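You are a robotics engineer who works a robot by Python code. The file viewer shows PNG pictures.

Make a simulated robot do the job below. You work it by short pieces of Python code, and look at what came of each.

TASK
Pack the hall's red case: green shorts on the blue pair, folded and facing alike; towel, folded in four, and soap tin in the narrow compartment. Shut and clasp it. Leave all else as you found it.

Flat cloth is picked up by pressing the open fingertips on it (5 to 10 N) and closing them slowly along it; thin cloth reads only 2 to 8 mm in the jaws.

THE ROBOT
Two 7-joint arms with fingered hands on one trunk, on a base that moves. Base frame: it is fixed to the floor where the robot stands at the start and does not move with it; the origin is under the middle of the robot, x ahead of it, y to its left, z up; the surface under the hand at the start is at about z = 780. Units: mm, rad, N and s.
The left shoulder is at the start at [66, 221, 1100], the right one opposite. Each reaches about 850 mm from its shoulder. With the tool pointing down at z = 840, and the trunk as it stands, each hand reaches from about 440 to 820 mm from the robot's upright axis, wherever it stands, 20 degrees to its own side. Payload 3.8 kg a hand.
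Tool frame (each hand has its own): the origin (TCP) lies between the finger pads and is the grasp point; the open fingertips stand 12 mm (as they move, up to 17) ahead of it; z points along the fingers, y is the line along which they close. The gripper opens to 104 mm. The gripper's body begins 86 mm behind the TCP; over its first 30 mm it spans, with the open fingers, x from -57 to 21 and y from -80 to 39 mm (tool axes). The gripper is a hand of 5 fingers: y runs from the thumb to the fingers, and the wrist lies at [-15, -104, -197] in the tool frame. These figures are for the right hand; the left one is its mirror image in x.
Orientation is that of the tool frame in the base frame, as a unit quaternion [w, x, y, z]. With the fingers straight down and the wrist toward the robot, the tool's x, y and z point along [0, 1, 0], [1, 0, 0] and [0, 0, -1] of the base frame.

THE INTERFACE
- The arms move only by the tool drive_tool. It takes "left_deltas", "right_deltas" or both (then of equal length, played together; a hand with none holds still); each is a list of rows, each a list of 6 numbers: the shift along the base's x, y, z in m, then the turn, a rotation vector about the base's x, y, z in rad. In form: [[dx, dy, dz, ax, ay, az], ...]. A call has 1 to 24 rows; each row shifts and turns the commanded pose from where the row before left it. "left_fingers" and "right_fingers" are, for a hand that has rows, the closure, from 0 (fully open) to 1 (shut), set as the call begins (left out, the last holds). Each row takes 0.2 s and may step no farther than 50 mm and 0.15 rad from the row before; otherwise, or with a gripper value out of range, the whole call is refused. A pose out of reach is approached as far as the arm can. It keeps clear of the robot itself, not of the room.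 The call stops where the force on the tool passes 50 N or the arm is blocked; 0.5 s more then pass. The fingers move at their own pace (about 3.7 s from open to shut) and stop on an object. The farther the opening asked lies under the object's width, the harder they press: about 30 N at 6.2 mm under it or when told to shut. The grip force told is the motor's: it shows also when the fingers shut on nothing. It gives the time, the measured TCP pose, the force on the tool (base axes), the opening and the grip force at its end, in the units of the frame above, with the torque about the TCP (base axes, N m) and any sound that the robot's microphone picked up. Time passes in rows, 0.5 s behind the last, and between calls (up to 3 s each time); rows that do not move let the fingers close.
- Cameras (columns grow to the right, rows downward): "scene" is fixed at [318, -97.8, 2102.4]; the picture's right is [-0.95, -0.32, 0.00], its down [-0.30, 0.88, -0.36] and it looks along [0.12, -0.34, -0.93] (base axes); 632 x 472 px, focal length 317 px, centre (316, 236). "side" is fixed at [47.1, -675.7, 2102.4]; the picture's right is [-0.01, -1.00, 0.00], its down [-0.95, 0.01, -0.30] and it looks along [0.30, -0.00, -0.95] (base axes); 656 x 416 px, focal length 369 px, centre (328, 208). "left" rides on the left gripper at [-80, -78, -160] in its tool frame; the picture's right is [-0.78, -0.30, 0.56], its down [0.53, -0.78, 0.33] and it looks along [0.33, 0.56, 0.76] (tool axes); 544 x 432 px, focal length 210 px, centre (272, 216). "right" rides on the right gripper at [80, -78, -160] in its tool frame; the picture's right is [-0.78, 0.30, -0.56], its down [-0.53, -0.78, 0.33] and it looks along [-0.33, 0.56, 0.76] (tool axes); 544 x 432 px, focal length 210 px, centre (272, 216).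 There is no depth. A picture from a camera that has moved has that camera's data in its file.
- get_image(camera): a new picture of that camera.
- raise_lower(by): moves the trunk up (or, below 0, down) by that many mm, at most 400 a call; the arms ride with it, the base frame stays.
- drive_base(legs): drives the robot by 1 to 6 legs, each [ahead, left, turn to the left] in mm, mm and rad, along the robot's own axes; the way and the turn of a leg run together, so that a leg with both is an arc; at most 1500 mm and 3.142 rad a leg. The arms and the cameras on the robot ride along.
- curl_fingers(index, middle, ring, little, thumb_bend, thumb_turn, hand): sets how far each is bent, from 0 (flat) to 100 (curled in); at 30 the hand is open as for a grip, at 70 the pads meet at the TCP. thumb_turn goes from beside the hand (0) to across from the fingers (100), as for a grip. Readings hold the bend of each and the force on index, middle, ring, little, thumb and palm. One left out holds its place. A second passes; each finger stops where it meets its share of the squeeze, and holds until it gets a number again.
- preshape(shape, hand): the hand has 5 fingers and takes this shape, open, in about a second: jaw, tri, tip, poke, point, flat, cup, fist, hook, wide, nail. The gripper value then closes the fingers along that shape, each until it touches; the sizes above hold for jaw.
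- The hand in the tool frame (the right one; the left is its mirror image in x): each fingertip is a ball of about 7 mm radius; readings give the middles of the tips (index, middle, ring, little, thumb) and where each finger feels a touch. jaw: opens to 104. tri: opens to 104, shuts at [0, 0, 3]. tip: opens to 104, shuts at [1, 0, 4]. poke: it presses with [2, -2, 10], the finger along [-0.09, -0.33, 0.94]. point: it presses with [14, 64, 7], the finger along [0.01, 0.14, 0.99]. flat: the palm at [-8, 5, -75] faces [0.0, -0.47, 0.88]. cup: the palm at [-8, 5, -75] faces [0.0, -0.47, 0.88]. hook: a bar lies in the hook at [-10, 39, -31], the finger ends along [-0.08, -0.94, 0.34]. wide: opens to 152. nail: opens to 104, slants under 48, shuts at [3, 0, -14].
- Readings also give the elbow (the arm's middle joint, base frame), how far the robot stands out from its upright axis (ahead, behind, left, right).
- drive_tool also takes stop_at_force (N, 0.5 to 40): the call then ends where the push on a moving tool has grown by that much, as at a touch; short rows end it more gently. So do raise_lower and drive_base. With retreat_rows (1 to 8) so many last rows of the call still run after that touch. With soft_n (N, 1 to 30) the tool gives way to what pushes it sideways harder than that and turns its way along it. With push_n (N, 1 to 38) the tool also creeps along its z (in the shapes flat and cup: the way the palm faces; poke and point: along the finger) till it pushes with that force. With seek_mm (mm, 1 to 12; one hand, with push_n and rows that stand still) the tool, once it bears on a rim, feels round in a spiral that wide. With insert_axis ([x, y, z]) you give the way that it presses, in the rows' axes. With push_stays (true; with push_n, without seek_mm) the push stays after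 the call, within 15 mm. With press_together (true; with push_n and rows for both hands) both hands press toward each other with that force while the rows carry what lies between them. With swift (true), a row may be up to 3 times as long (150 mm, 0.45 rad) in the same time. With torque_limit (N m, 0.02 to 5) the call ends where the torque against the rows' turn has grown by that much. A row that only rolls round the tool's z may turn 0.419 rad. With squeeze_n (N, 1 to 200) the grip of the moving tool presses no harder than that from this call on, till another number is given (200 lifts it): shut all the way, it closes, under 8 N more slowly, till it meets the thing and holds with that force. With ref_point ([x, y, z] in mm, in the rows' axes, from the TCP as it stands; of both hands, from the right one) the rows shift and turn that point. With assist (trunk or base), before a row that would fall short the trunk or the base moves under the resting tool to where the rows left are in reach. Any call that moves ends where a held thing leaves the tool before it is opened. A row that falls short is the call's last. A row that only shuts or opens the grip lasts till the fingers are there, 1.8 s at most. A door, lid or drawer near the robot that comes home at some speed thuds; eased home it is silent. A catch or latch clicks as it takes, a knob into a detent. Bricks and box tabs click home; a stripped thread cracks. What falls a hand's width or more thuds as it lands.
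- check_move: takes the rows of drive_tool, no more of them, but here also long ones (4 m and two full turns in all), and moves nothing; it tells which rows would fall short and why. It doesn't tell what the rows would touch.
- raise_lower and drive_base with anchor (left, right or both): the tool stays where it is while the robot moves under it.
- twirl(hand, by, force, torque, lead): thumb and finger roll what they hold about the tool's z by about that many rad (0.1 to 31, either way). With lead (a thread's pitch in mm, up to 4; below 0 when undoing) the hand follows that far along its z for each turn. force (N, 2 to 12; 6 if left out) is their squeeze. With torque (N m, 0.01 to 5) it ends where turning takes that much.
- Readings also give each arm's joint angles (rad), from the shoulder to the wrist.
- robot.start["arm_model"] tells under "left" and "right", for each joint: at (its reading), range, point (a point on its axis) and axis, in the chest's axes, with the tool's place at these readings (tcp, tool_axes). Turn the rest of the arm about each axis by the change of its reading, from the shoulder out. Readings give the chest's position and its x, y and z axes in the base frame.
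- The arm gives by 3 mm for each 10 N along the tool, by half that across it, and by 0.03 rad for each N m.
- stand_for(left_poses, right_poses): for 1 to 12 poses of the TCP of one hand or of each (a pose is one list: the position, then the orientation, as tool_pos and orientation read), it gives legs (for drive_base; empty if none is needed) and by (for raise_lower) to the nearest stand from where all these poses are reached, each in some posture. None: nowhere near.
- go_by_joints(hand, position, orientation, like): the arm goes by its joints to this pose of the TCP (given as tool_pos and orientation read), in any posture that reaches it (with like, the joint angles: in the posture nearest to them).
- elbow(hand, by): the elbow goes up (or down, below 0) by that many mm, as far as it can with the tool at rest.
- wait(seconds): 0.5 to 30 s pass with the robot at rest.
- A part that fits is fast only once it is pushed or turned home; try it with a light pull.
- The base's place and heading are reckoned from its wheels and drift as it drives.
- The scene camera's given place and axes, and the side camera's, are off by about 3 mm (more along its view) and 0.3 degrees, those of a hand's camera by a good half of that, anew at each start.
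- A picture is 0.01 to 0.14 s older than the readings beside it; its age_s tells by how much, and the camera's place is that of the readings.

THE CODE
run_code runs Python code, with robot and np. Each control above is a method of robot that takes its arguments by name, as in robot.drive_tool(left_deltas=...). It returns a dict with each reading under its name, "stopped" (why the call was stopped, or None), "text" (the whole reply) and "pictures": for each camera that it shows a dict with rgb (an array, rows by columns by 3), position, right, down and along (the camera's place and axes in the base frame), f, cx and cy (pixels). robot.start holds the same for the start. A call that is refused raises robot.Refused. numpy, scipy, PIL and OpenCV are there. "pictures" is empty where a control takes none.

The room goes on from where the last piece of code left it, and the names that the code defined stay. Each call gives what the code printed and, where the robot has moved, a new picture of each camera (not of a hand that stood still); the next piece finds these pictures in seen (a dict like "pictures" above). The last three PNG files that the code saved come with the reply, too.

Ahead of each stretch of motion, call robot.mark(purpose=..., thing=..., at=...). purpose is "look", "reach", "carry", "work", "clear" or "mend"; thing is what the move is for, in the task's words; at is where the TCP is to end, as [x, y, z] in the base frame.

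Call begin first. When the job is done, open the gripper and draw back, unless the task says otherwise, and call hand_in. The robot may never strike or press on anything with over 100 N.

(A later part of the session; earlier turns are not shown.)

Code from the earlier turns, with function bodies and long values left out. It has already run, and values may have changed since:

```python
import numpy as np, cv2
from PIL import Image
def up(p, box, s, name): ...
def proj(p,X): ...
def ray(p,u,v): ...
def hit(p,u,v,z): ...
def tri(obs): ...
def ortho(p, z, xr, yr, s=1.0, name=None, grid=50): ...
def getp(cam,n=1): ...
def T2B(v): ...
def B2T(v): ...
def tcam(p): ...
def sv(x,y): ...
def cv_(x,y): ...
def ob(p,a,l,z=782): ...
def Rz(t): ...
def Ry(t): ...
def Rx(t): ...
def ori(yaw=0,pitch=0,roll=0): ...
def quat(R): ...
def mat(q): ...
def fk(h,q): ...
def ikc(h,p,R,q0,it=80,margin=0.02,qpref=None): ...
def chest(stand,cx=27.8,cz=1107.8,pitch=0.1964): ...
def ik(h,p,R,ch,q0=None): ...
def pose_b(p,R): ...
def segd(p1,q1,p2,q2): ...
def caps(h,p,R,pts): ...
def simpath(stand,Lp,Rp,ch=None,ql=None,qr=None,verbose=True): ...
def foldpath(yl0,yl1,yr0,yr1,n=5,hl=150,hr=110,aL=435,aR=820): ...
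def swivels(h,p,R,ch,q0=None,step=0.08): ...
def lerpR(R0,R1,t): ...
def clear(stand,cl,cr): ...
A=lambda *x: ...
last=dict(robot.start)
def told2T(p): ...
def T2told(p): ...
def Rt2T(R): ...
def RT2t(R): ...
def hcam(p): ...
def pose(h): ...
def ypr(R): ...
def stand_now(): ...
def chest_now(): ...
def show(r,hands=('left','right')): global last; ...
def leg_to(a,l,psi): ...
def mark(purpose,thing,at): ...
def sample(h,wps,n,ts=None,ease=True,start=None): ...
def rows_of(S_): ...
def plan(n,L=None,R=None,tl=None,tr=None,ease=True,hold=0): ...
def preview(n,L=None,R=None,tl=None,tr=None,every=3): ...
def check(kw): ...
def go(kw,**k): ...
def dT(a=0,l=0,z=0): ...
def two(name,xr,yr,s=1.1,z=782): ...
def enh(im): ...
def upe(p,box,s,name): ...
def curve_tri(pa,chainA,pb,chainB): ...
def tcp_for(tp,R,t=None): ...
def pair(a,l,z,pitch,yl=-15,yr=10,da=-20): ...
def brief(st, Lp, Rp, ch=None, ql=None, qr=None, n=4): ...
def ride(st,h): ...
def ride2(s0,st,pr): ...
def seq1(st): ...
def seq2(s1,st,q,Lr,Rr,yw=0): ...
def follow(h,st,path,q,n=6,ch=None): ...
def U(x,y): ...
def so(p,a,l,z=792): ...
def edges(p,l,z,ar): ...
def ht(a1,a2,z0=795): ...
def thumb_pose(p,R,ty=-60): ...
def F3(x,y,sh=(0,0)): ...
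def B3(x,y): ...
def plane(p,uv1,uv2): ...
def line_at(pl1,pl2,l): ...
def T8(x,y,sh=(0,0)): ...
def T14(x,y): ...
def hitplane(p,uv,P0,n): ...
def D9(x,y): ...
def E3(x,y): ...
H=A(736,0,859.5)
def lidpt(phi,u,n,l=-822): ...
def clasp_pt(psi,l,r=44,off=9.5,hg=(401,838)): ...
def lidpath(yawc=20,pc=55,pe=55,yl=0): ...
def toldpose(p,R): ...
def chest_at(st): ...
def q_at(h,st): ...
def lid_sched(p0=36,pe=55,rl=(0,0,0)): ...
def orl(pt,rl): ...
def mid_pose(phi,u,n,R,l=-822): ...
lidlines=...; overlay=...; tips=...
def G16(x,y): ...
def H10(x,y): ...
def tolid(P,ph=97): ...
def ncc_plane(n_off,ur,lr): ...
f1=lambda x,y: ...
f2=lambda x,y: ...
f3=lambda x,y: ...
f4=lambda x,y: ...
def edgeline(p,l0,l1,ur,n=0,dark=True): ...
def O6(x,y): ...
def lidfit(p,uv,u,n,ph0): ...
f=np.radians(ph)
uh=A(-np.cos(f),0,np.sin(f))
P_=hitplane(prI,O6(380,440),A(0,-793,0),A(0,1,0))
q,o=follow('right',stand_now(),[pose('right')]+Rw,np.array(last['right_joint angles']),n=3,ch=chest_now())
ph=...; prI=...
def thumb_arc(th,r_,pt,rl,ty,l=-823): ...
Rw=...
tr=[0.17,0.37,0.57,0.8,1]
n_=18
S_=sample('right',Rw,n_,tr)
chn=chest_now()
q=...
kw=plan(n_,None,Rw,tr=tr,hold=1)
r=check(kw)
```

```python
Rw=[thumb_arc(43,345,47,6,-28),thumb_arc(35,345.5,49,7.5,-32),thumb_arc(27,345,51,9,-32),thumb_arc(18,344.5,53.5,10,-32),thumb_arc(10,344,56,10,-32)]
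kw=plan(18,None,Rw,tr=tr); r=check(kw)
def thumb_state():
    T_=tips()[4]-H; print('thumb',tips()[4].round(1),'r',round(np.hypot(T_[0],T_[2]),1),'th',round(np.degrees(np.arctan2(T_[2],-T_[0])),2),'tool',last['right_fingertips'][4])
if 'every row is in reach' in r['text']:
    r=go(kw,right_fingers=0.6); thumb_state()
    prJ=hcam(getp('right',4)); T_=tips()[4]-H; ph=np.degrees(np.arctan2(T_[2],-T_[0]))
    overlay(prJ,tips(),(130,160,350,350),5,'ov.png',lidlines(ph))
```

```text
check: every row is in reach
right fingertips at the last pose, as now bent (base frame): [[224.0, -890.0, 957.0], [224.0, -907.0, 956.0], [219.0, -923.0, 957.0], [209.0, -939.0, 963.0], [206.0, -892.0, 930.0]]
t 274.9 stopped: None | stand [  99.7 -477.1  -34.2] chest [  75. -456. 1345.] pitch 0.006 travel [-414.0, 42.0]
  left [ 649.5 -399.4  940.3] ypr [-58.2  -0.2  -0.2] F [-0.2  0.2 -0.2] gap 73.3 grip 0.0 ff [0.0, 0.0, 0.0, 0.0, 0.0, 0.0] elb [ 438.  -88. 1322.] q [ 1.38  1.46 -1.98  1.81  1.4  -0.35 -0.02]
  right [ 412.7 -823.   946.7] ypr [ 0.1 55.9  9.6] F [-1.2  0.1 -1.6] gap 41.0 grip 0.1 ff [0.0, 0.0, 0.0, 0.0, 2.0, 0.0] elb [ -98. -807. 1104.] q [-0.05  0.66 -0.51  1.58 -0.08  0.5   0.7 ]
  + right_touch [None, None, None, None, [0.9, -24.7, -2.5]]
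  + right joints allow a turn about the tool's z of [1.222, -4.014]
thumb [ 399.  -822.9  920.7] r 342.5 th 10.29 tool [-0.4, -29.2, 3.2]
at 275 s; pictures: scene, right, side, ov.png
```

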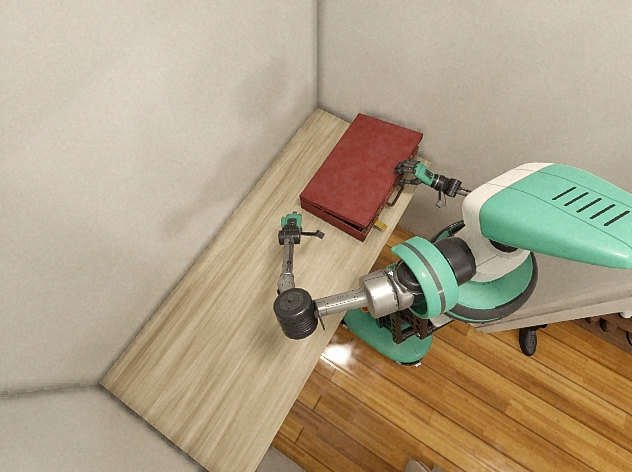

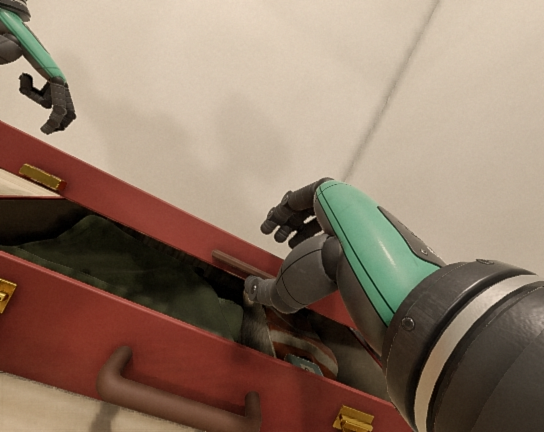

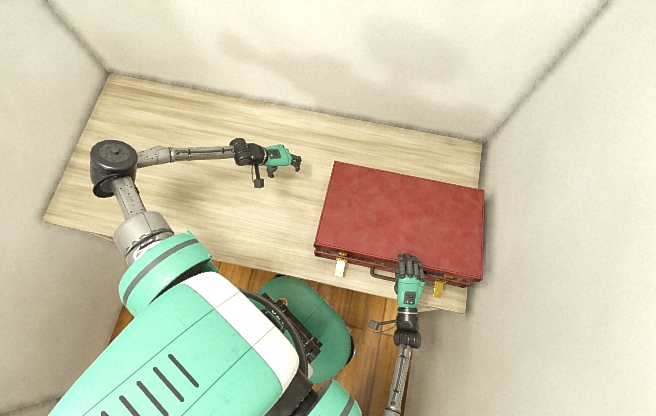

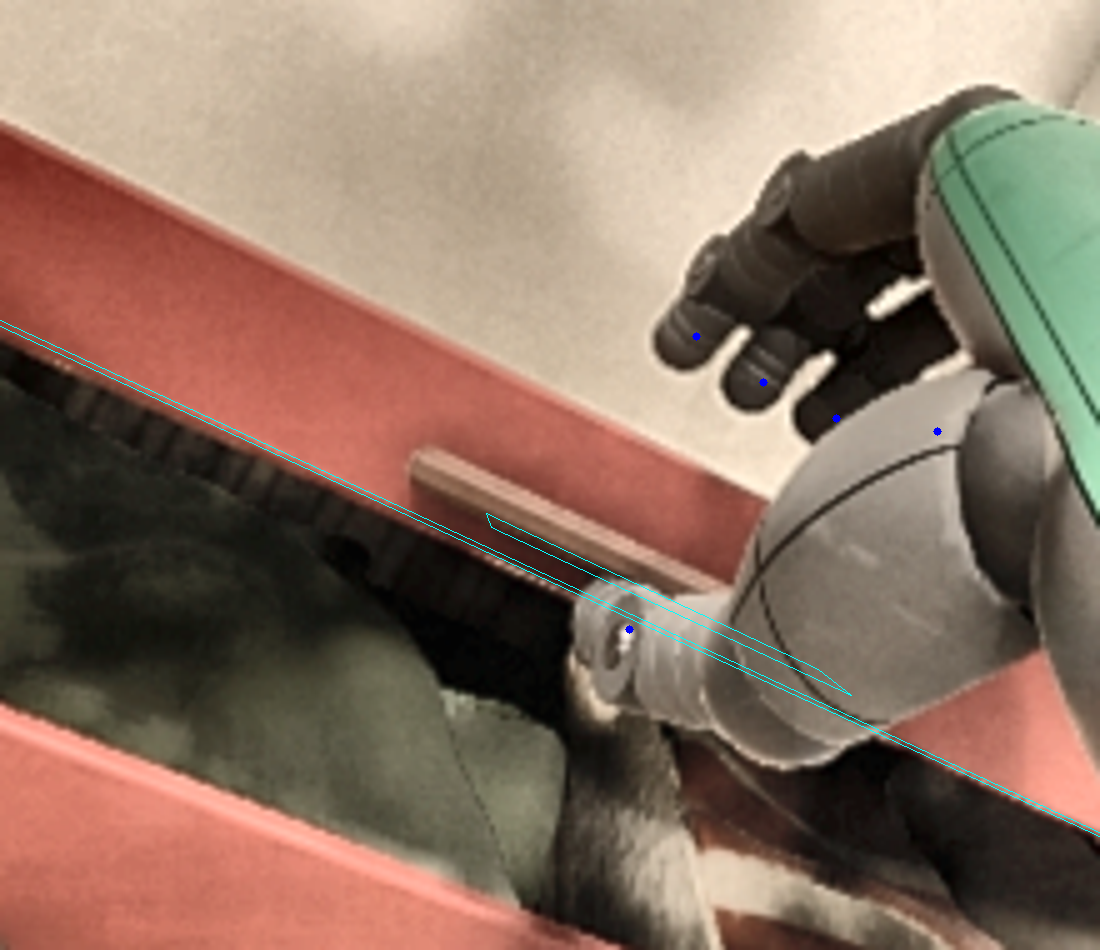

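```python
a=overlay(prJ,[],(10,150,80,205),10,None); b=overlay(prJ,[],(320,377,390,432),10,None)
c=overlay(prJ,[],(200,235,270,290),10,None); d=overlay(prJ,[],(0,270,70,325),10,None)
Image.fromarray(np.vstack([np.hstack([a,b]),np.hstack([c,d])])).save('z.png')
print(prJ['position'])
```

```text
[ 227.09278716 -770.94817124  977.9       ]
at 275 s; pictures: z.png
```

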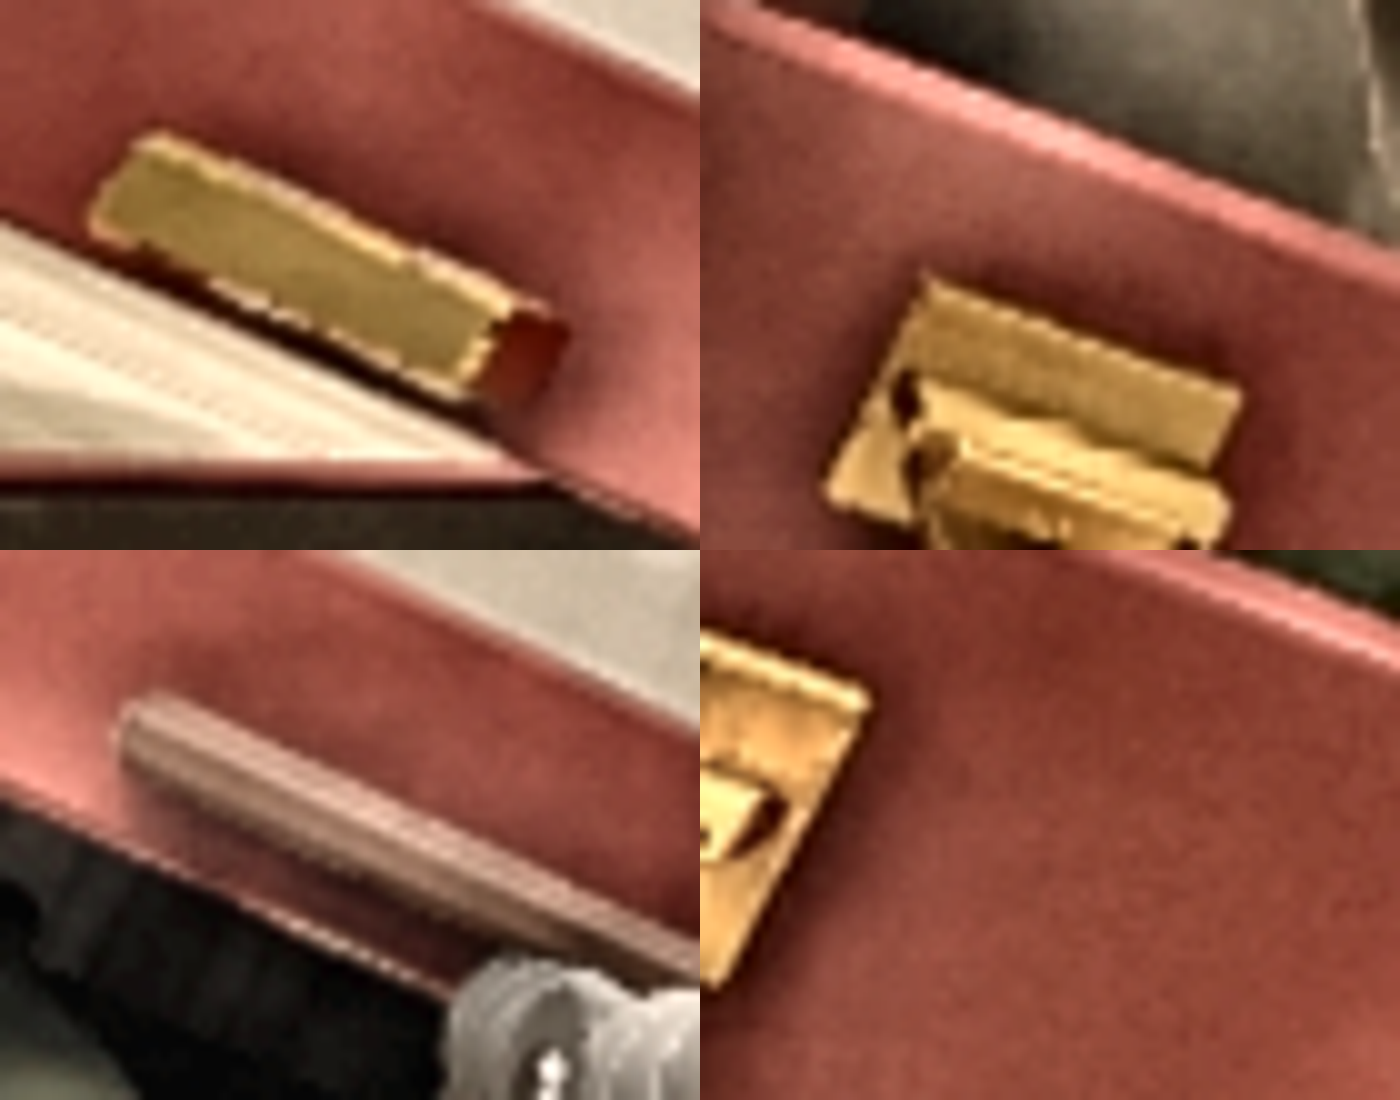

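```python
za=lambda x,y:(10+x/10,150+y/10); zb=lambda x,y:(320+(x-700)/10,377+y/10); zc=lambda x,y:(200+x/10,235+(y-550)/10); zd=lambda x,y:((x-700)/10,270+(y-550)/10)
ex=A(1,0,0)
for a_ in (396,400,404,408,412):
    P0=A(a_,0,0)
    RL=hitplane(prJ,zb(925,275),P0,ex); RR=hitplane(prJ,zb(1243,390),P0,ex); LR=hitplane(prJ,zd(872,695),P0,ex)
    rimL=hitplane(prJ,zd(1250,598),P0,ex); rimR=hitplane(prJ,zb(1050,128),P0,ex)
    cL=hitplane(prJ,za(115,185),P0-A(3,0,0),ex); cR=hitplane(prJ,za(490,355),P0-A(3,0,0),ex); tL=hitplane(prJ,zc(120,740),P0-A(10,0,0),ex)
    print(a_,'R plate',RL.round(1),RR.round(1),'L plate right',LR.round(1),'spacing',round(LR[1]-RR[1],1),'rim z',rimL[2].round(1),rimR[2].round(1),'catch',cL[1].round(1),cR[1].round(1),'tabL',tL.round(1))
Ts=tcam(getp('side',6)); Tc=tcam(getp('scene',6))
a=ortho(Ts,832,(330,450),(-1040,-610),3.6,None,10); b=ortho(Tc,832,(330,450),(-1040,-610),3.6,None,10)
Image.fromarray(np.vstack([a,b])).save('front.png')
```

```text
396 R plate [ 396.  -954.5  853.1] [ 396.  -994.5  853.3] L plate right [ 396.  -671.7  853.8] spacing 322.7 rim z 869.5 870.7 catch -644.2 -666.9 tabL [ 386.  -777.4  932.8]
400 R plate [ 400.  -958.9  850.2] [ 400.  -999.8  850.3] L plate right [ 400.  -669.4  850.9] spacing 330.4 rim z 866.9 868.1 catch -641.1 -664.4 tabL [ 390.  -777.6  931.7]
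404 R plate [ 404.  -963.2  847.2] [  404.  -1005.1   847.4] L plate right [ 404. -667.  848.] spacing 338.0 rim z 864.4 865.6 catch -638.1 -661.9 tabL [ 394.  -777.7  930.6]
408 R plate [ 408.  -967.6  844.3] [  408.  -1010.4   844.4] L plate right [ 408.  -664.7  845. ] spacing 345.7 rim z 861.8 863.1 catch -635.0 -659.4 tabL [ 398.  -777.9  929.4]
412 R plate [ 412.  -971.9  841.3] [  412.  -1015.6   841.5] L plate right [ 412.  -662.3  842.1] spacing 353.3 rim z 859.2 860.5 catch -631.9 -656.9 tabL [ 402.  -778.1  928.3]
at 275 s; pictures: front.png
```

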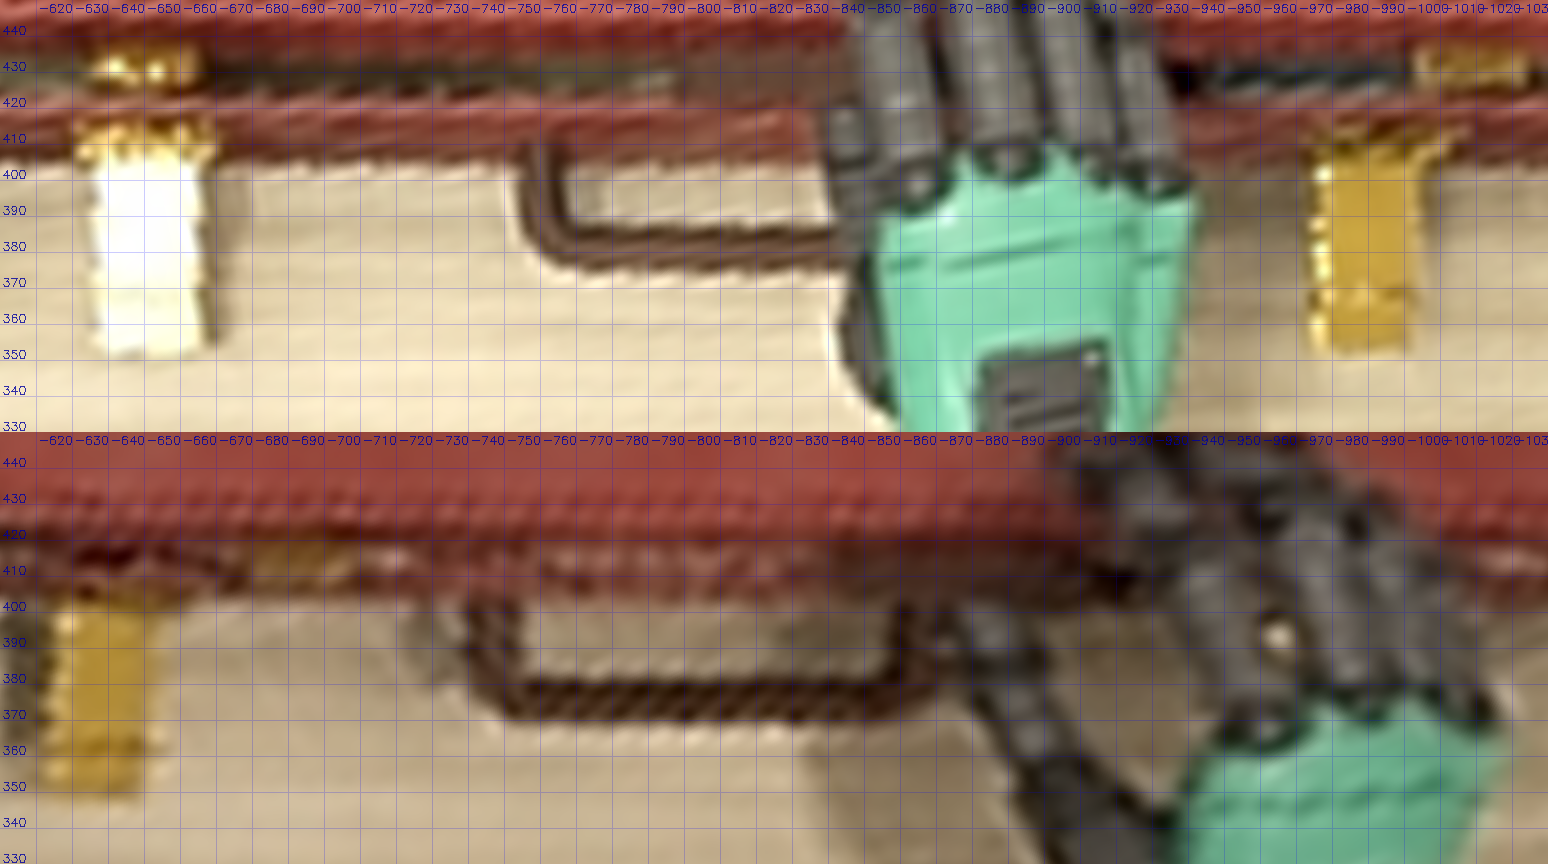

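```python
Rw=[thumb_pose(lidpt(5,342,0,-823),orl(57,9),-29),thumb_pose(lidpt(2,342,0,-823),orl(57.5,8.5),-29),thumb_pose(lidpt(-0.5,342,0,-823),orl(58,8),-29)]
kw=plan(14,None,Rw,tr=[0.27,0.55,1],ease=False); r=check(kw)
print(np.round(np.array(kw['right_deltas'])[:,2]*1000,1).tolist())
if 'every row is in reach' in r['text']:
    r=go(kw); thumb_state()
    prK=hcam(getp('right',4)); upe(prK,(0,160,420,432),3,'shut.png')
```

```text
check: every row is in reach
right fingertips at the last pose, as now bent (base frame): [[226.0, -891.0, 905.0], [224.0, -908.0, 903.0], [219.0, -924.0, 904.0], [209.0, -939.0, 912.0], [195.0, -890.0, 856.0]]
[-9.9, -9.0, -7.8, -6.4, -5.4, -4.7, -4.0, -3.3, -3.1, -2.9, -2.6, -2.2, -1.8, -1.3]
t 278.1 stopped: None | stand [  99.7 -477.1  -34.2] chest [  75. -456. 1345.] pitch 0.006 travel [-414.0, 42.0]
  left [ 649.6 -399.3  940.2] ypr [-58.2  -0.2  -0.2] F [-0.3  0.1 -0.2] gap 73.3 grip 0.0 ff [0.0, 0.0, 0.0, 0.0, 0.0, 0.0] elb [ 439.  -88. 1322.] q [ 1.38  1.46 -1.98  1.81  1.4  -0.35 -0.02]
  right [ 407.7 -823.4  882.7] ypr [-0.1 58.   8.2] F [-0.2 -0.5  0.2] gap 41.5 grip 0.1 ff [0.1, 0.0, 0.0, 0.1, 0.1, 0.1] elb [ -70. -781. 1082.] q [-0.01  0.51 -0.52  1.28 -0.1   0.71  0.59]
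  + right joints allow a turn about the tool's z of [1.222, -3.84]
thumb [ 395.9 -822.6  856.7] r 340.1 th -0.48 tool [0.2, -28.3, 3.9]
at 278 s; pictures: scene, right, side, shut.png
```

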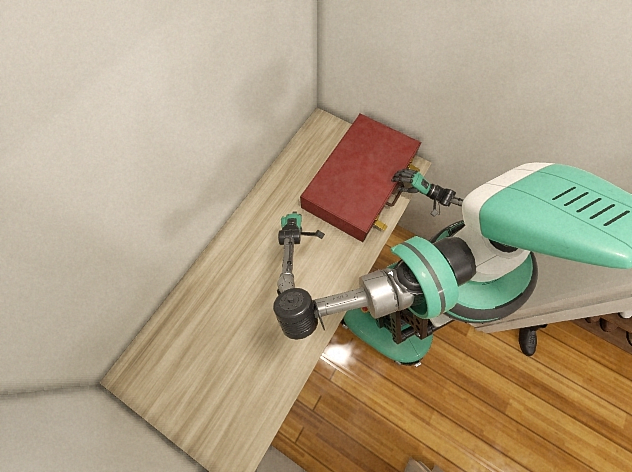

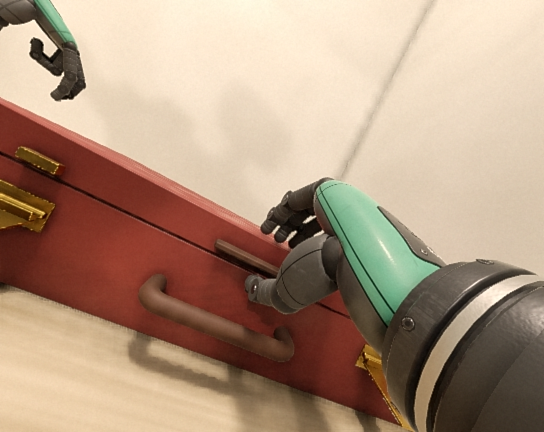

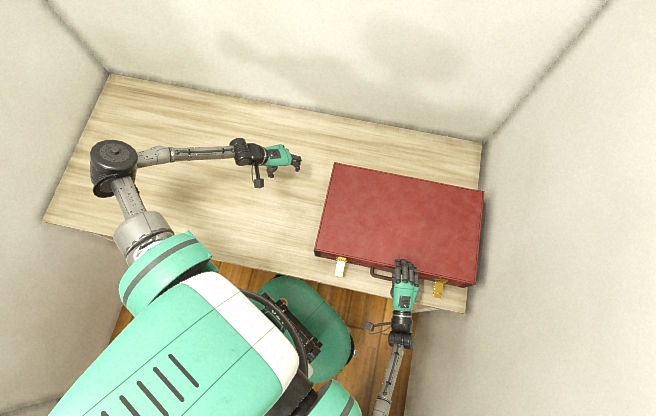

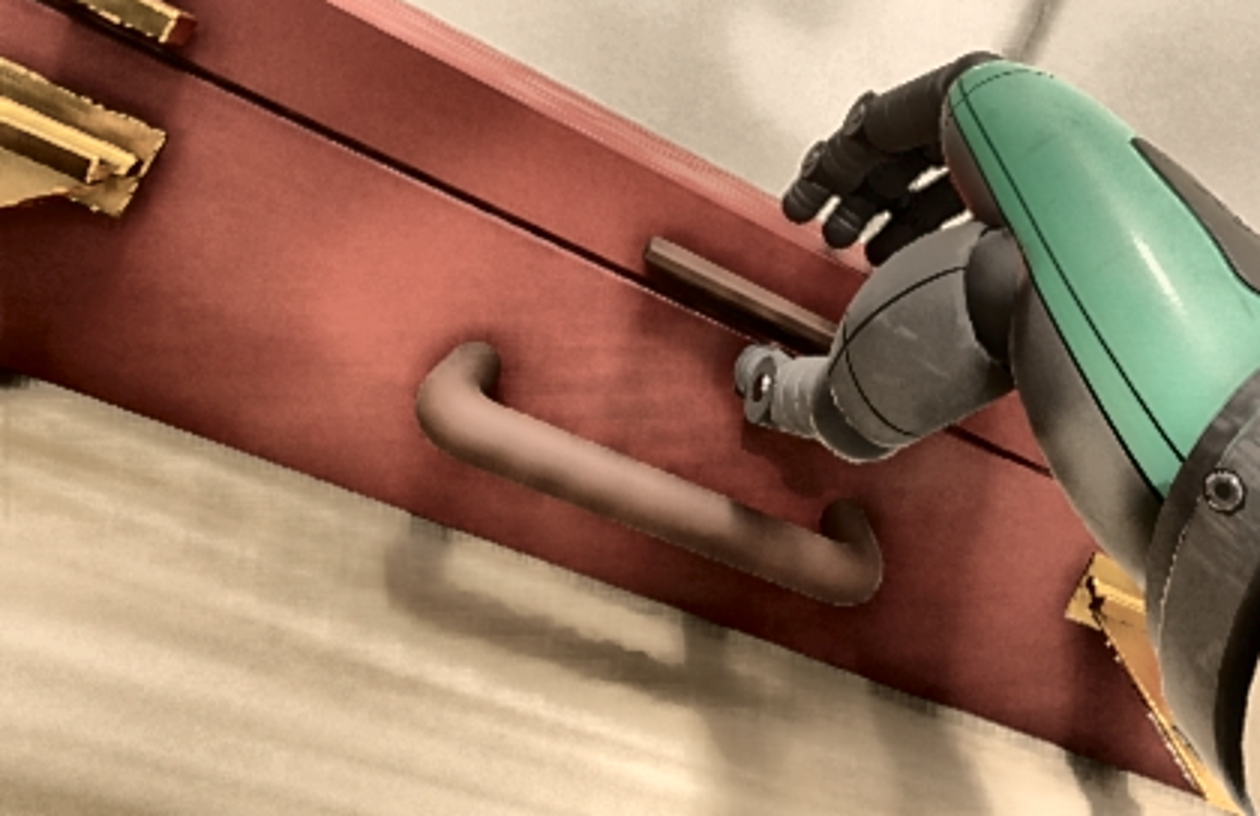

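```python
def clasp_pt(psi,l,r=42,off=14,hg=(400.5,838)):
    s,c=np.sin(np.radians(psi)),np.cos(np.radians(psi)); return A(hg[0]-r*c-off*s,l,hg[1]+r*s-off*c)
lr_=-984
Rw=[thumb_pose((362,-833,856),orl(59,7),-38),thumb_pose((334,-925,828),orl(62,3),-56),thumb_pose((334,lr_,805),orl(64,0),-59.5)]
tr=[0.27,0.68,1]
Lw=[(A(610,-600,950),ori(-60,0,0)),(A(575,-790,935),ori(-60,0,0)),(A(570,-830,914),ori(-60,0,0))]
tl=[0.42,0.82,1]
kw=plan(16,Lw,Rw,tl=tl,tr=tr); r=check(kw)
preview(16,Lw,Rw,tl=tl,tr=tr,every=4)
S_=sample('right',Rw,16,tr)
print([ (p_+R_@A(0,max(-59.5,-28.5-14*0.2*i),2.5)).round().tolist() for i,(p_,R_) in enumerate(S_)])
```

```text
check: every row is in reach
left fingertips at the last pose, as now bent (base frame): [[368.0, -979.0, 910.0], [385.0, -975.0, 911.0], [386.0, -922.0, 969.0], [396.0, -917.0, 976.0], [351.0, -894.0, 911.0]]
right fingertips at the last pose, as now bent (base frame): [[141.0, -1037.0, 883.0], [137.0, -1054.0, 883.0], [130.0, -1069.0, 885.0], [117.0, -1082.0, 892.0], [115.0, -1038.0, 833.0]]
[ 630. -497.  948.] [ 385. -830.  889.] err 0 0 elb [ 477. -138. 1311.] [ -91. -781. 1088.] {'arms': (342, 'upper', 'upper'), 'wallL': (549, 'elbow'), 'wallR': (194, 'wrist'), 'table': (73, 'wrist'), 'torso': (147, 'elbow')} 
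     [ 1.38  1.24 -1.94  1.84  1.02 -0.45  0.47] [-0.08  0.55 -0.48  1.35 -0.08  0.73  0.57]
[ 602. -640.  949.] [ 364. -879.  885.] err 0 0 elb [ 516. -249. 1287.] [ -89. -791. 1092.] {'arms': (285, 'fing', 'fing'), 'wallL': (660, 'elbow'), 'wallR': (154, 'wrist'), 'table': (62, 'wrist'), 'torso': (155, 'elbow')} 
     [ 1.35  0.83 -1.85  1.68  0.86 -0.61  0.79] [-0.06  0.58 -0.44  1.23 -0.06  0.85  0.58]
[ 576. -783.  936.] [ 358. -948.  873.] err 0 0 elb [ 499. -384. 1262.] [ -47. -809. 1093.] {'arms': (224, 'fing', 'fing'), 'wallL': (728, 'upper'), 'wallR': (96, 'wrist'), 'table': (41, 'wrist'), 'torso': (151, 'elbow')} 
     [ 1.3   0.36 -1.8   1.25  0.93 -0.66  0.8 ] [ 0.12  0.54 -0.44  0.89 -0.07  1.05  0.61]
[ 570. -830.  914.] [ 358. -984.  860.] err 0 0 elb [ 468. -437. 1244.] [  10. -819. 1098.] {'arms': (212, 'fing', 'fing'), 'wallL': (728, 'upper'), 'wallR': (65, 'hand'), 'table': (23, 'wrist'), 'torso': (142, 'elbow')} 
     [ 1.25  0.15 -1.8   0.95  1.01 -0.6   0.7 ] [ 0.32  0.46 -0.47  0.5  -0.1   1.25  0.61]
[[395.0, -823.0, 857.0], [389.0, -823.0, 856.0], [382.0, -824.0, 856.0], [374.0, -826.0, 855.0], [366.0, -829.0, 854.0], [360.0, -833.0, 852.0], [353.0, -842.0, 849.0], [347.0, -858.0, 845.0], [341.0, -879.0, 840.0], [336.0, -900.0, 834.0], [334.0, -919.0, 829.0], [333.0, -935.0, 823.0], [333.0, -948.0, 819.0], [333.0, -960.0, 815.0], [334.0, -970.0, 811.0], [334.0, -978.0, 808.0], [334.0, -984.0, 805.0]]
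at 278 s; pictures: scene, side
```

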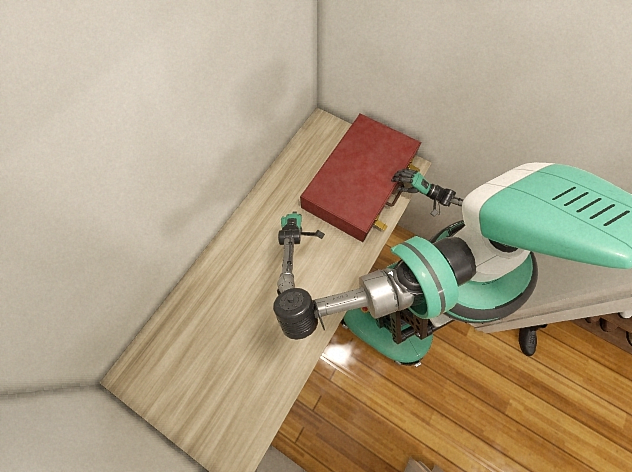

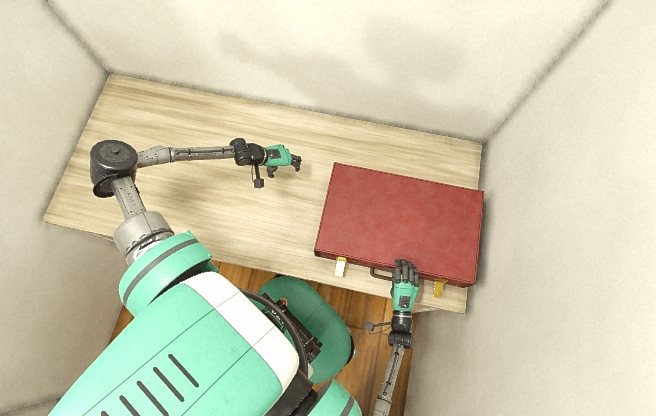

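```python
print(pose('right'),pose('left'))
print(check(kw))
from PIL import Image
for c in ['scene','side','right']:
    p=robot.get_image(camera=c)
    pp=p['pictures'][c]
    Image.fromarray(pp['rgb']).resize((pp['rgb'].shape[1]*2,pp['rgb'].shape[0]*2),Image.LANCZOS).save(f'now_{c}_a.png')
```

```text
(array([ 407.65327968, -823.39327149,  882.7       ]), array([[-0.11956877,  0.52958681,  0.83978636],
       [ 0.98995594, -0.00067343,  0.1413746 ],
       [ 0.07543566,  0.84825548, -0.52418709]])) (array([ 649.59192777, -399.3442878 ,  940.2       ]), array([[ 0.85026854,  0.52633024, -0.0044597 ],
       [ 0.52633673, -0.85027615,  0.00034029],
       [-0.00361288, -0.00263664, -0.99999   ]]))
check: every row is in reach
left fingertips at the last pose, as now bent (base frame): [[368.0, -979.0, 910.0], [385.0, -975.0, 911.0], [386.0, -922.0, 969.0], [396.0, -917.0, 976.0], [351.0, -894.0, 911.0]]
right fingertips at the last pose, as now bent (base frame): [[141.0, -1037.0, 883.0], [137.0, -1054.0, 883.0], [130.0, -1069.0, 885.0], [117.0, -1082.0, 892.0], [115.0, -1038.0, 833.0]]
{'stopped': None, 'text': 'every row is in reach\nleft fingertips at the last pose, as now bent (base frame): [[368.0, -979.0, 910.0], [385.0, -975.0, 911.0], [386.0, -922.0, 969.0], [396.0, -917.0, 976.0], [351.0, -894.0, 911.0]]\nright fingertips at the last pose, as now bent (base frame): [[141.0, -1037.0, 883.0], [137.0, -1054.0, 883.0], [130.0, -1069.0, 885.0], [117.0, -1082.0, 892.0], [115.0, -1038.0, 833.0]]', 'every row is in reach': '', 'left fingertips at the last pose, as now bent (base frame)': [[368.0, -979.0, 910.0], [385.0, -975.0, 911.0], [386.0, -922.0, 969.0], [396.0, -917.0, 976.0], [351.0, -894.0, 911.0]], 'right fingertips at the last pose, as now bent (base frame)':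 [[141.0, -1037.0, 883.0], [137.0, -1054.0, 883.0], [130.0, -1069.0, 885.0], [117.0, -1082.0, 892.0], [115.0, -1038.0, 833.0]], 'pictures': {}}
at 278 s; pictures: scene, side, now_scene_a.png, now_side_a.png, now_right_a.png
```

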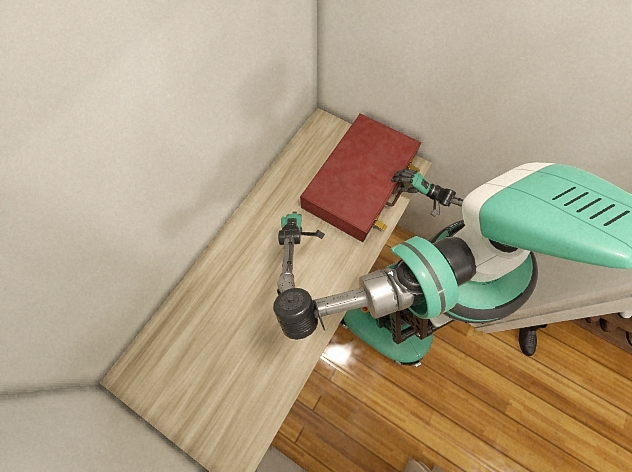

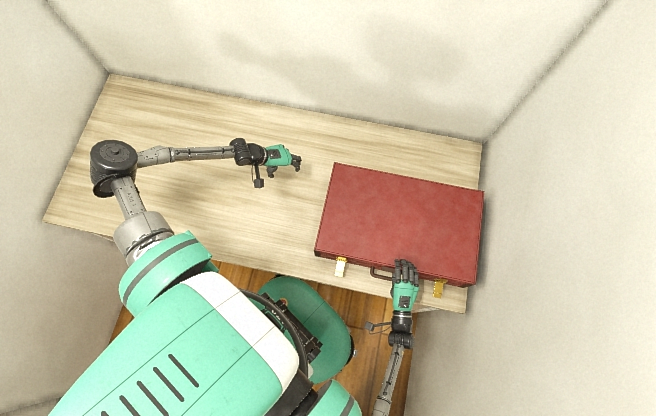

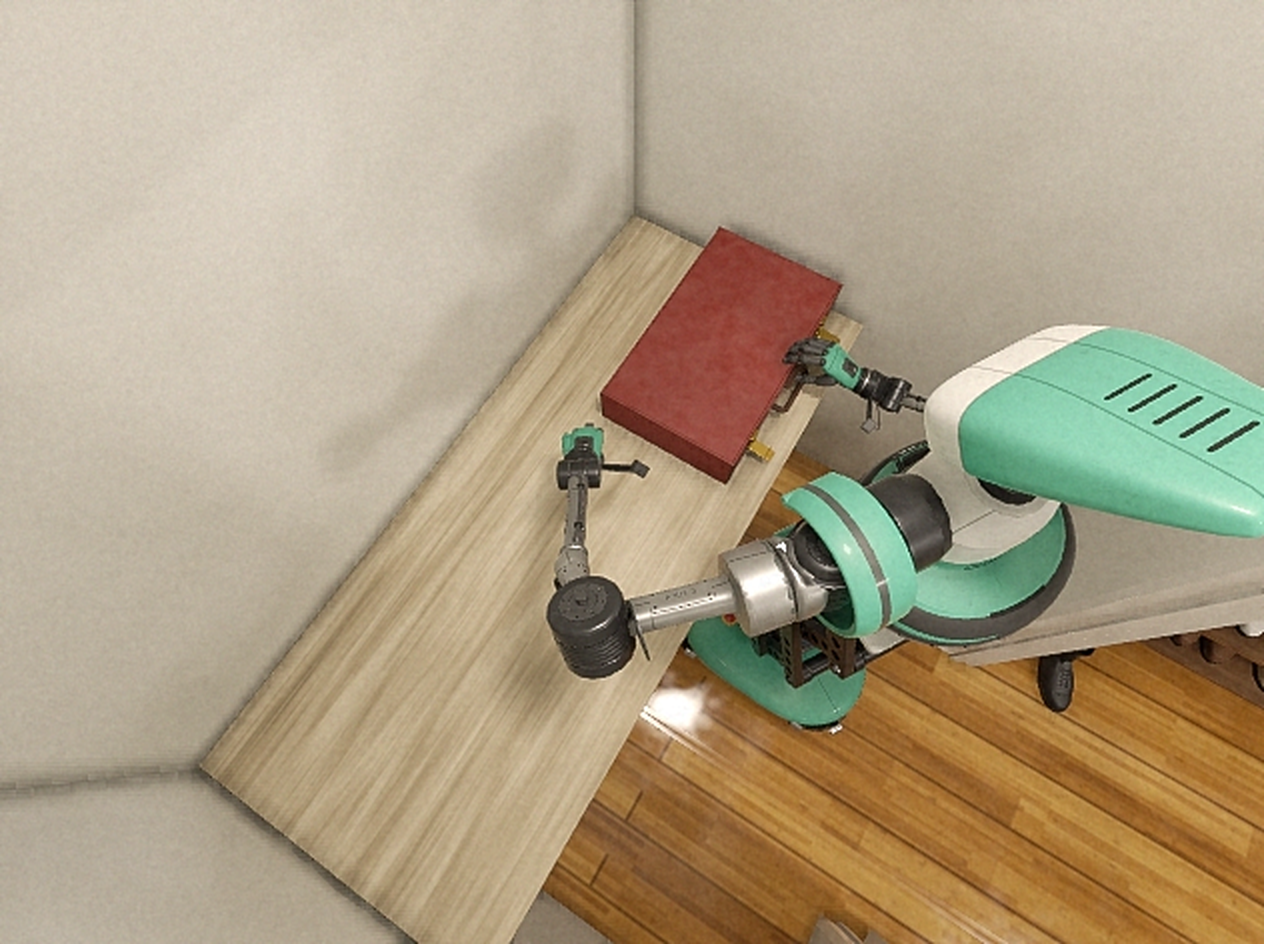

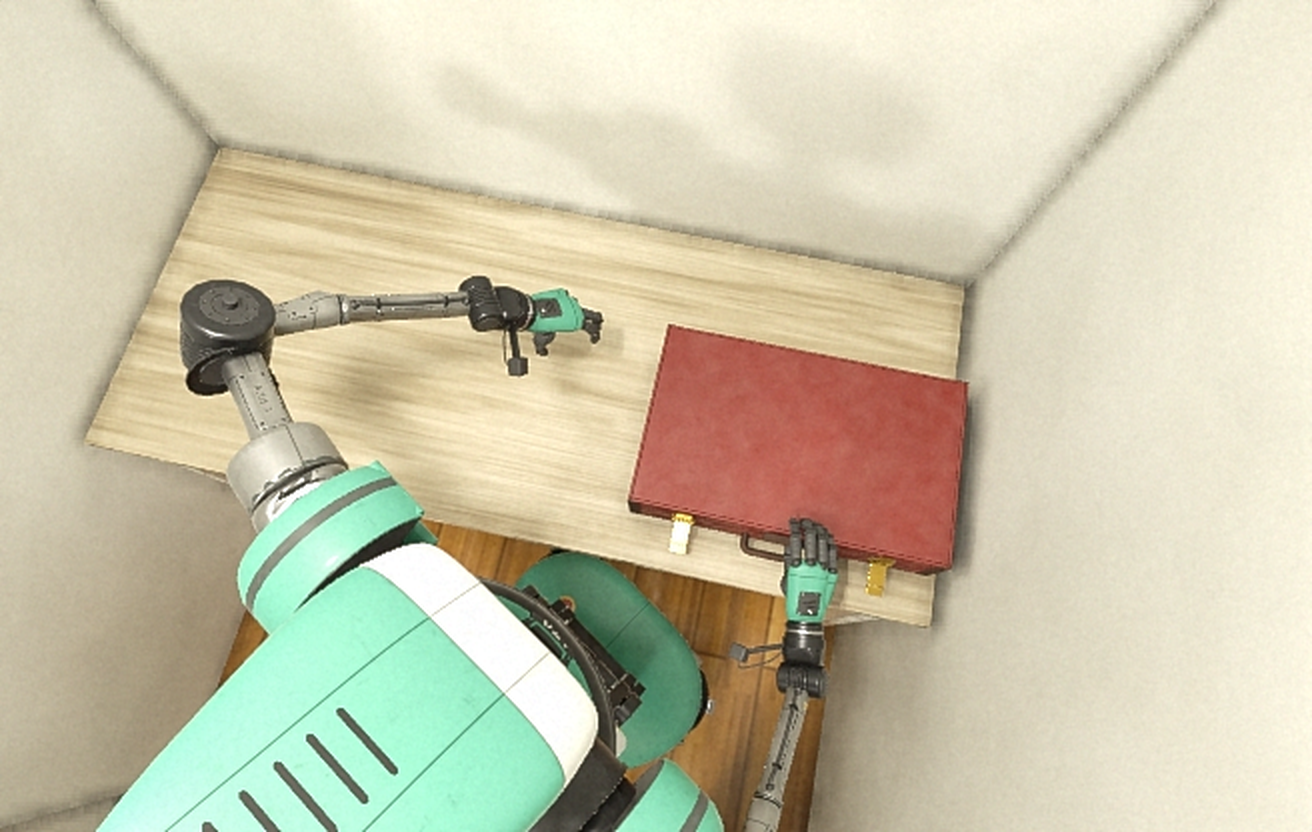

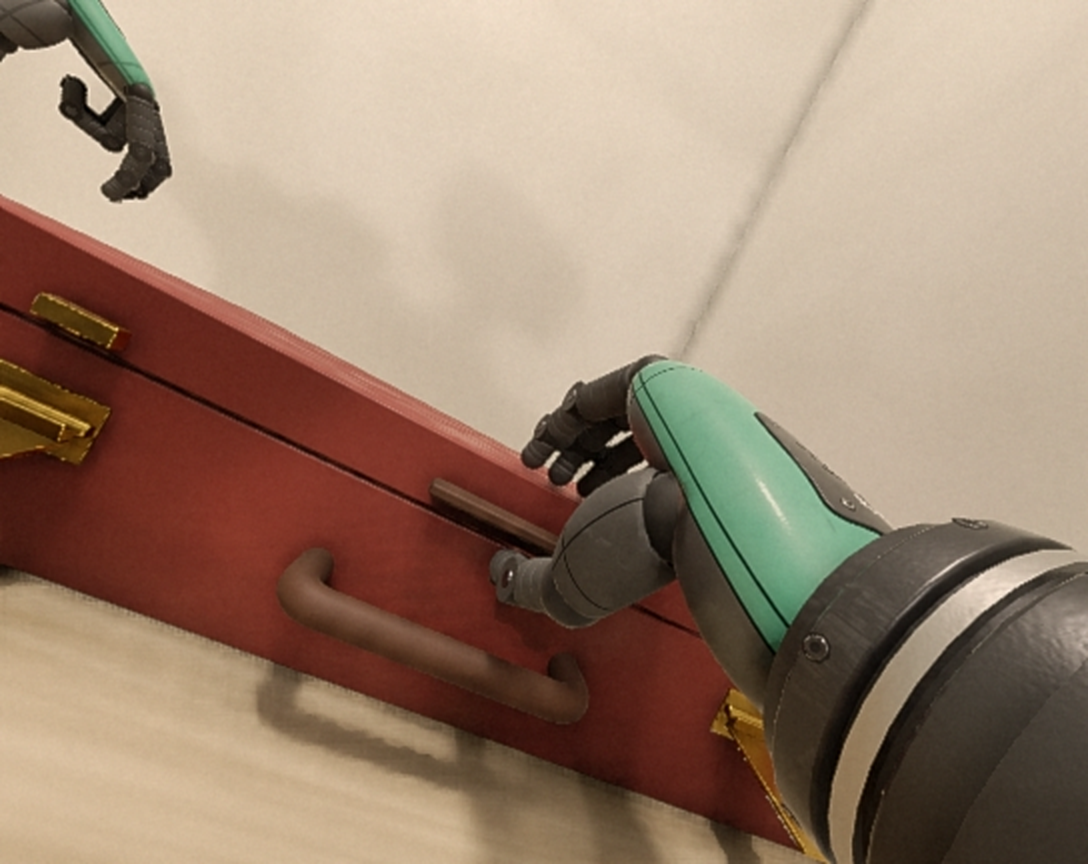

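```python
from scipy.spatial.transform import Rotation as Rot
def trace(kw,h):
    p=np.array(last[h+'_tool_pos'],float); R=mat(last[h+'_orientation'])
    out=[]
    for d in kw[h+'_deltas']:
        p=p+np.array(d[:3])*1000; R=Rot.from_rotvec(d[3:]).as_matrix()@R
        out.append((told2T(p),Rt2T(R)))
    return out
for i,((p,R),(pl,Rl)) in enumerate(zip(trace(kw,'right'),trace(kw,'left'))):
    ty=max(-60,-27.5-(i+1)*0.2/3.7*52)
    print(i,p.round(),ypr(R),'thumb',(p+R@A(0,ty,2.5)).round(),'mid',(p+R@A(-11,-ty,4)).round(),'| L',pl.round(),ypr(Rl))
print(last['right_fingertips'],last['left_fingertips'])
```

```text
0 [ 403. -824.  884.] [-0.1 58.1  8.1] thumb [ 389. -823.  857.] mid [ 424. -834.  907.] | L [ 646. -417.  942.] [-58.5  -0.1  -0.2]
1 [ 397. -825.  886.] [-0.  58.2  7.9] thumb [ 382. -824.  857.] mid [ 420. -835.  912.] | L [ 641. -440.  944.] [-58.8  -0.1  -0.1]
2 [ 391. -827.  888.] [-0.  58.4  7.7] thumb [ 375. -826.  856.] mid [ 415. -837.  916.] | L [ 636. -466.  946.] [-59.1  -0.1  -0.1]
3 [ 385. -830.  889.] [-0.  58.7  7.4] thumb [ 367. -829.  855.] mid [ 410. -840.  920.] | L [ 630. -497.  948.] [-59.4  -0.   -0.1]
4 [ 379. -833.  890.] [ 0. 59.  7.] thumb [ 360. -833.  853.] mid [ 405. -844.  923.] | L [ 624. -530.  949.] [-59.7  -0.   -0. ]
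5 [ 374. -842.  889.] [ 0.  59.4  6.5] thumb [ 354. -842.  850.] mid [ 401. -853.  925.] | L [ 617. -565.  950.] [-59.9  -0.   -0. ]
6 [ 369. -858.  888.] [ 0.  60.   5.7] thumb [ 347. -858.  846.] mid [ 397. -869.  926.] | L [ 610. -601.  950.] [-60.  -0.   0.]
7 [ 364. -879.  885.] [-0.  60.6  4.9] thumb [ 341. -879.  841.] mid [ 393. -889.  926.] | L [ 602. -640.  949.] [-60.  -0.   0.]
8 [ 360. -900.  883.] [-0.  61.2  4.1] thumb [ 337. -900.  835.] mid [ 390. -911.  927.] | L [ 594. -682.  947.] [-60.  -0.   0.]
9 [ 358. -920.  880.] [-0.  61.8  3.3] thumb [ 334. -919.  829.] mid [ 389. -930.  926.] | L [ 587. -722.  944.] [-60.  -0.   0.]
10 [ 358. -935.  877.] [ 0.  62.3  2.5] thumb [ 333. -935.  824.] mid [ 389. -945.  926.] | L [ 580. -756.  940.] [-60.  -0.   0.]
11 [ 358. -948.  873.] [ 0.  62.8  1.9] thumb [ 333. -948.  819.] mid [ 389. -959.  924.] | L [ 576. -783.  936.] [-60.  -0.   0.]
12 [ 358. -960.  869.] [ 0.  63.2  1.3] thumb [ 333. -960.  815.] mid [ 389. -971.  921.] | L [ 573. -801.  932.] [-60.  -0.   0.]
13 [ 358. -970.  866.] [ 0.  63.5  0.8] thumb [ 333. -970.  811.] mid [ 388. -981.  917.] | L [ 572. -815.  926.] [-60.  -0.   0.]
14 [ 358. -978.  862.] [ 0.  63.8  0.3] thumb [ 334. -978.  807.] mid [ 388. -989.  914.] | L [ 571. -824.  919.] [-60.  -0.   0.]
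15 [ 358. -984.  860.] [ 0. 64. -0.] thumb [ 334. -984.  805.] mid [ 388. -995.  912.] | L [ 570. -830.  914.] [-60.  -0.   0.]
[[6.5, 28.1, 4.1], [-11.1, 27.7, 4.0], [-27.7, 27.6, 0.1], [-43.9, 30.4, -12.3], [0.2, -28.3, 3.9]] [[-8.8, 42.8, 4.5], [8.5, 44.2, 3.0], [25.1, -7.2, -54.9], [36.0, -8.4, -61.9], [0.2, -43.7, 3.1]]
at 278 s; pictures: none, as the robot has not moved
```

```python
mark('reach','clasps of the red case',(358,-984,860))
r=go(kw,right_fingers=0,left_fingers=0.9)
print([t.round(1) for t in tips()]); print([t.round(1) for t in tips('left')])
```

```text
t 282.2 stopped: None | stand [  99.7 -477.1  -34.2] chest [  75. -456. 1344.] pitch 0.006 travel [-414.0, 42.0]
  left [ 569.7 -830.1  913.8] ypr [-59.9   0.1  -0.1] F [-0.4  0.2 -0.3] gap 9.9 grip 0.1 ff [0.0, 0.0, 0.1, 0.0, 0.0, 0.0] elb [ 467. -435. 1238.] q [ 1.23  0.15 -1.75  0.96  0.98 -0.62  0.69]
  right [ 358.1 -984.5  859.1] ypr [ 0.7 63.8 -0.3] F [-0.2 -0.4  0.3] gap 98.1 grip 0.1 ff [0.0, 0.1, 0.1, 0.0, 0.0, 0.0] elb [  11. -820. 1099.] q [ 0.33  0.46 -0.47  0.49 -0.1   1.25  0.61]
  + left joints allow a turn about the tool's z of [0.175, -1.047]
  + right joints allow a turn about the tool's z of [1.745, -0.175]
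[array([ 385.9, -978.8,  909.7]), array([ 388.1, -995.4,  910.3]), array([  384.9, -1011. ,   913.2]), array([  366.9, -1028.3,   918.1]), array([ 333.9, -984.4,  804.1])]
[array([ 566.9, -845.1,  910. ]), array([ 583.2, -835.9,  909.9]), array([ 588.1, -812.1,  969.4]), array([ 596.7, -804.6,  975.6]), array([ 563.4, -819.5,  911.1])]
at 282 s; pictures: scene, right, left, side
```

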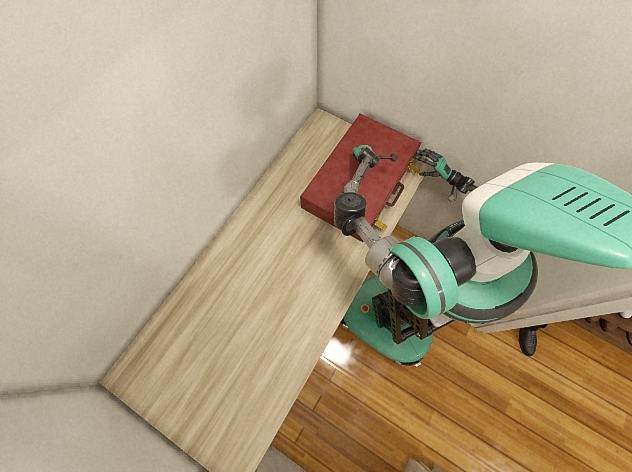

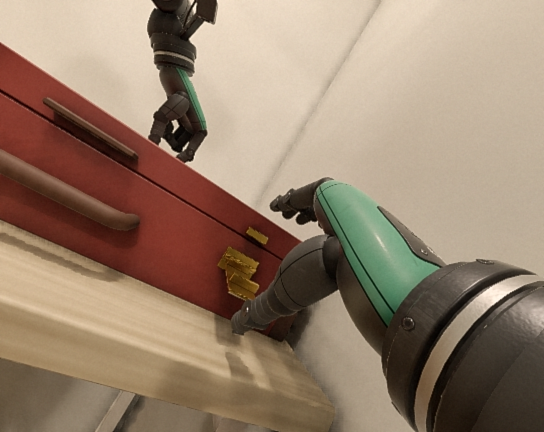

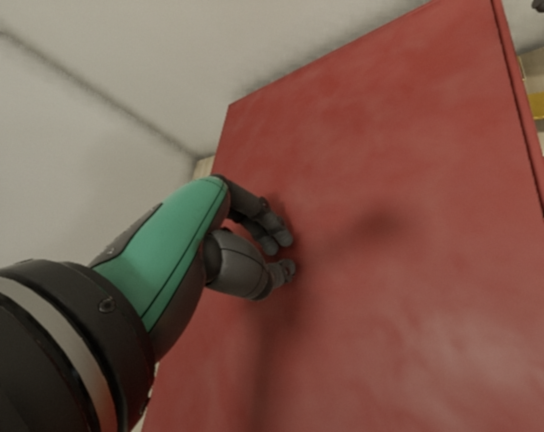

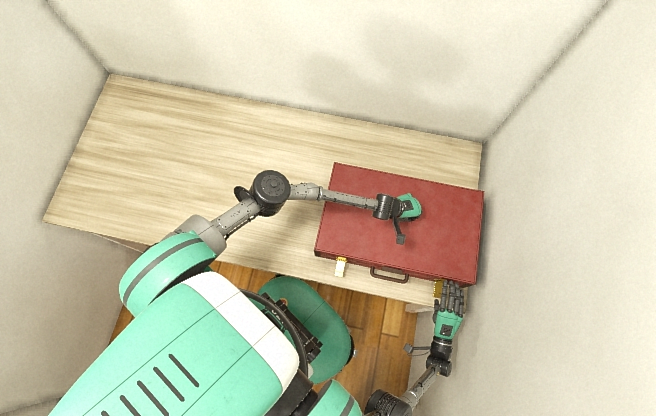

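```python
p=getp('right',4)
pts=[];lines=[]
for l in (-969.5,-998.5):
    lines+= [((400.5,l,838),(347,l,823))]
lines+=[((347,-969.5,820),(347,-998.5,820)),((400.5,-969.5,838),(400.5,-998.5,838)),((405,-900,865),(405,-1095,865)),((405,-900,892),(405,-1095,892)),((405,-900,783),(405,-1095,783))]
overlay(p,[tips()[4]],(180,190,330,360),6,'cl_r_ov.png',lines)
upe(p,(180,190,330,360),6,'cl_r_raw.png')
ps=getp('side',4); upe(ps,(400,250,500,360),8,'cl_r_side.png')
print(last['right_fingertips'])
```

```text
[[5.4, 57.7, 2.6], [-11.2, 59.1, 4.3], [-26.8, 60.2, 0.0], [-44.0, 56.6, -18.4], [0.4, -60.0, 2.5]]
at 282 s; pictures: cl_r_ov.png, cl_r_raw.png, cl_r_side.png
```

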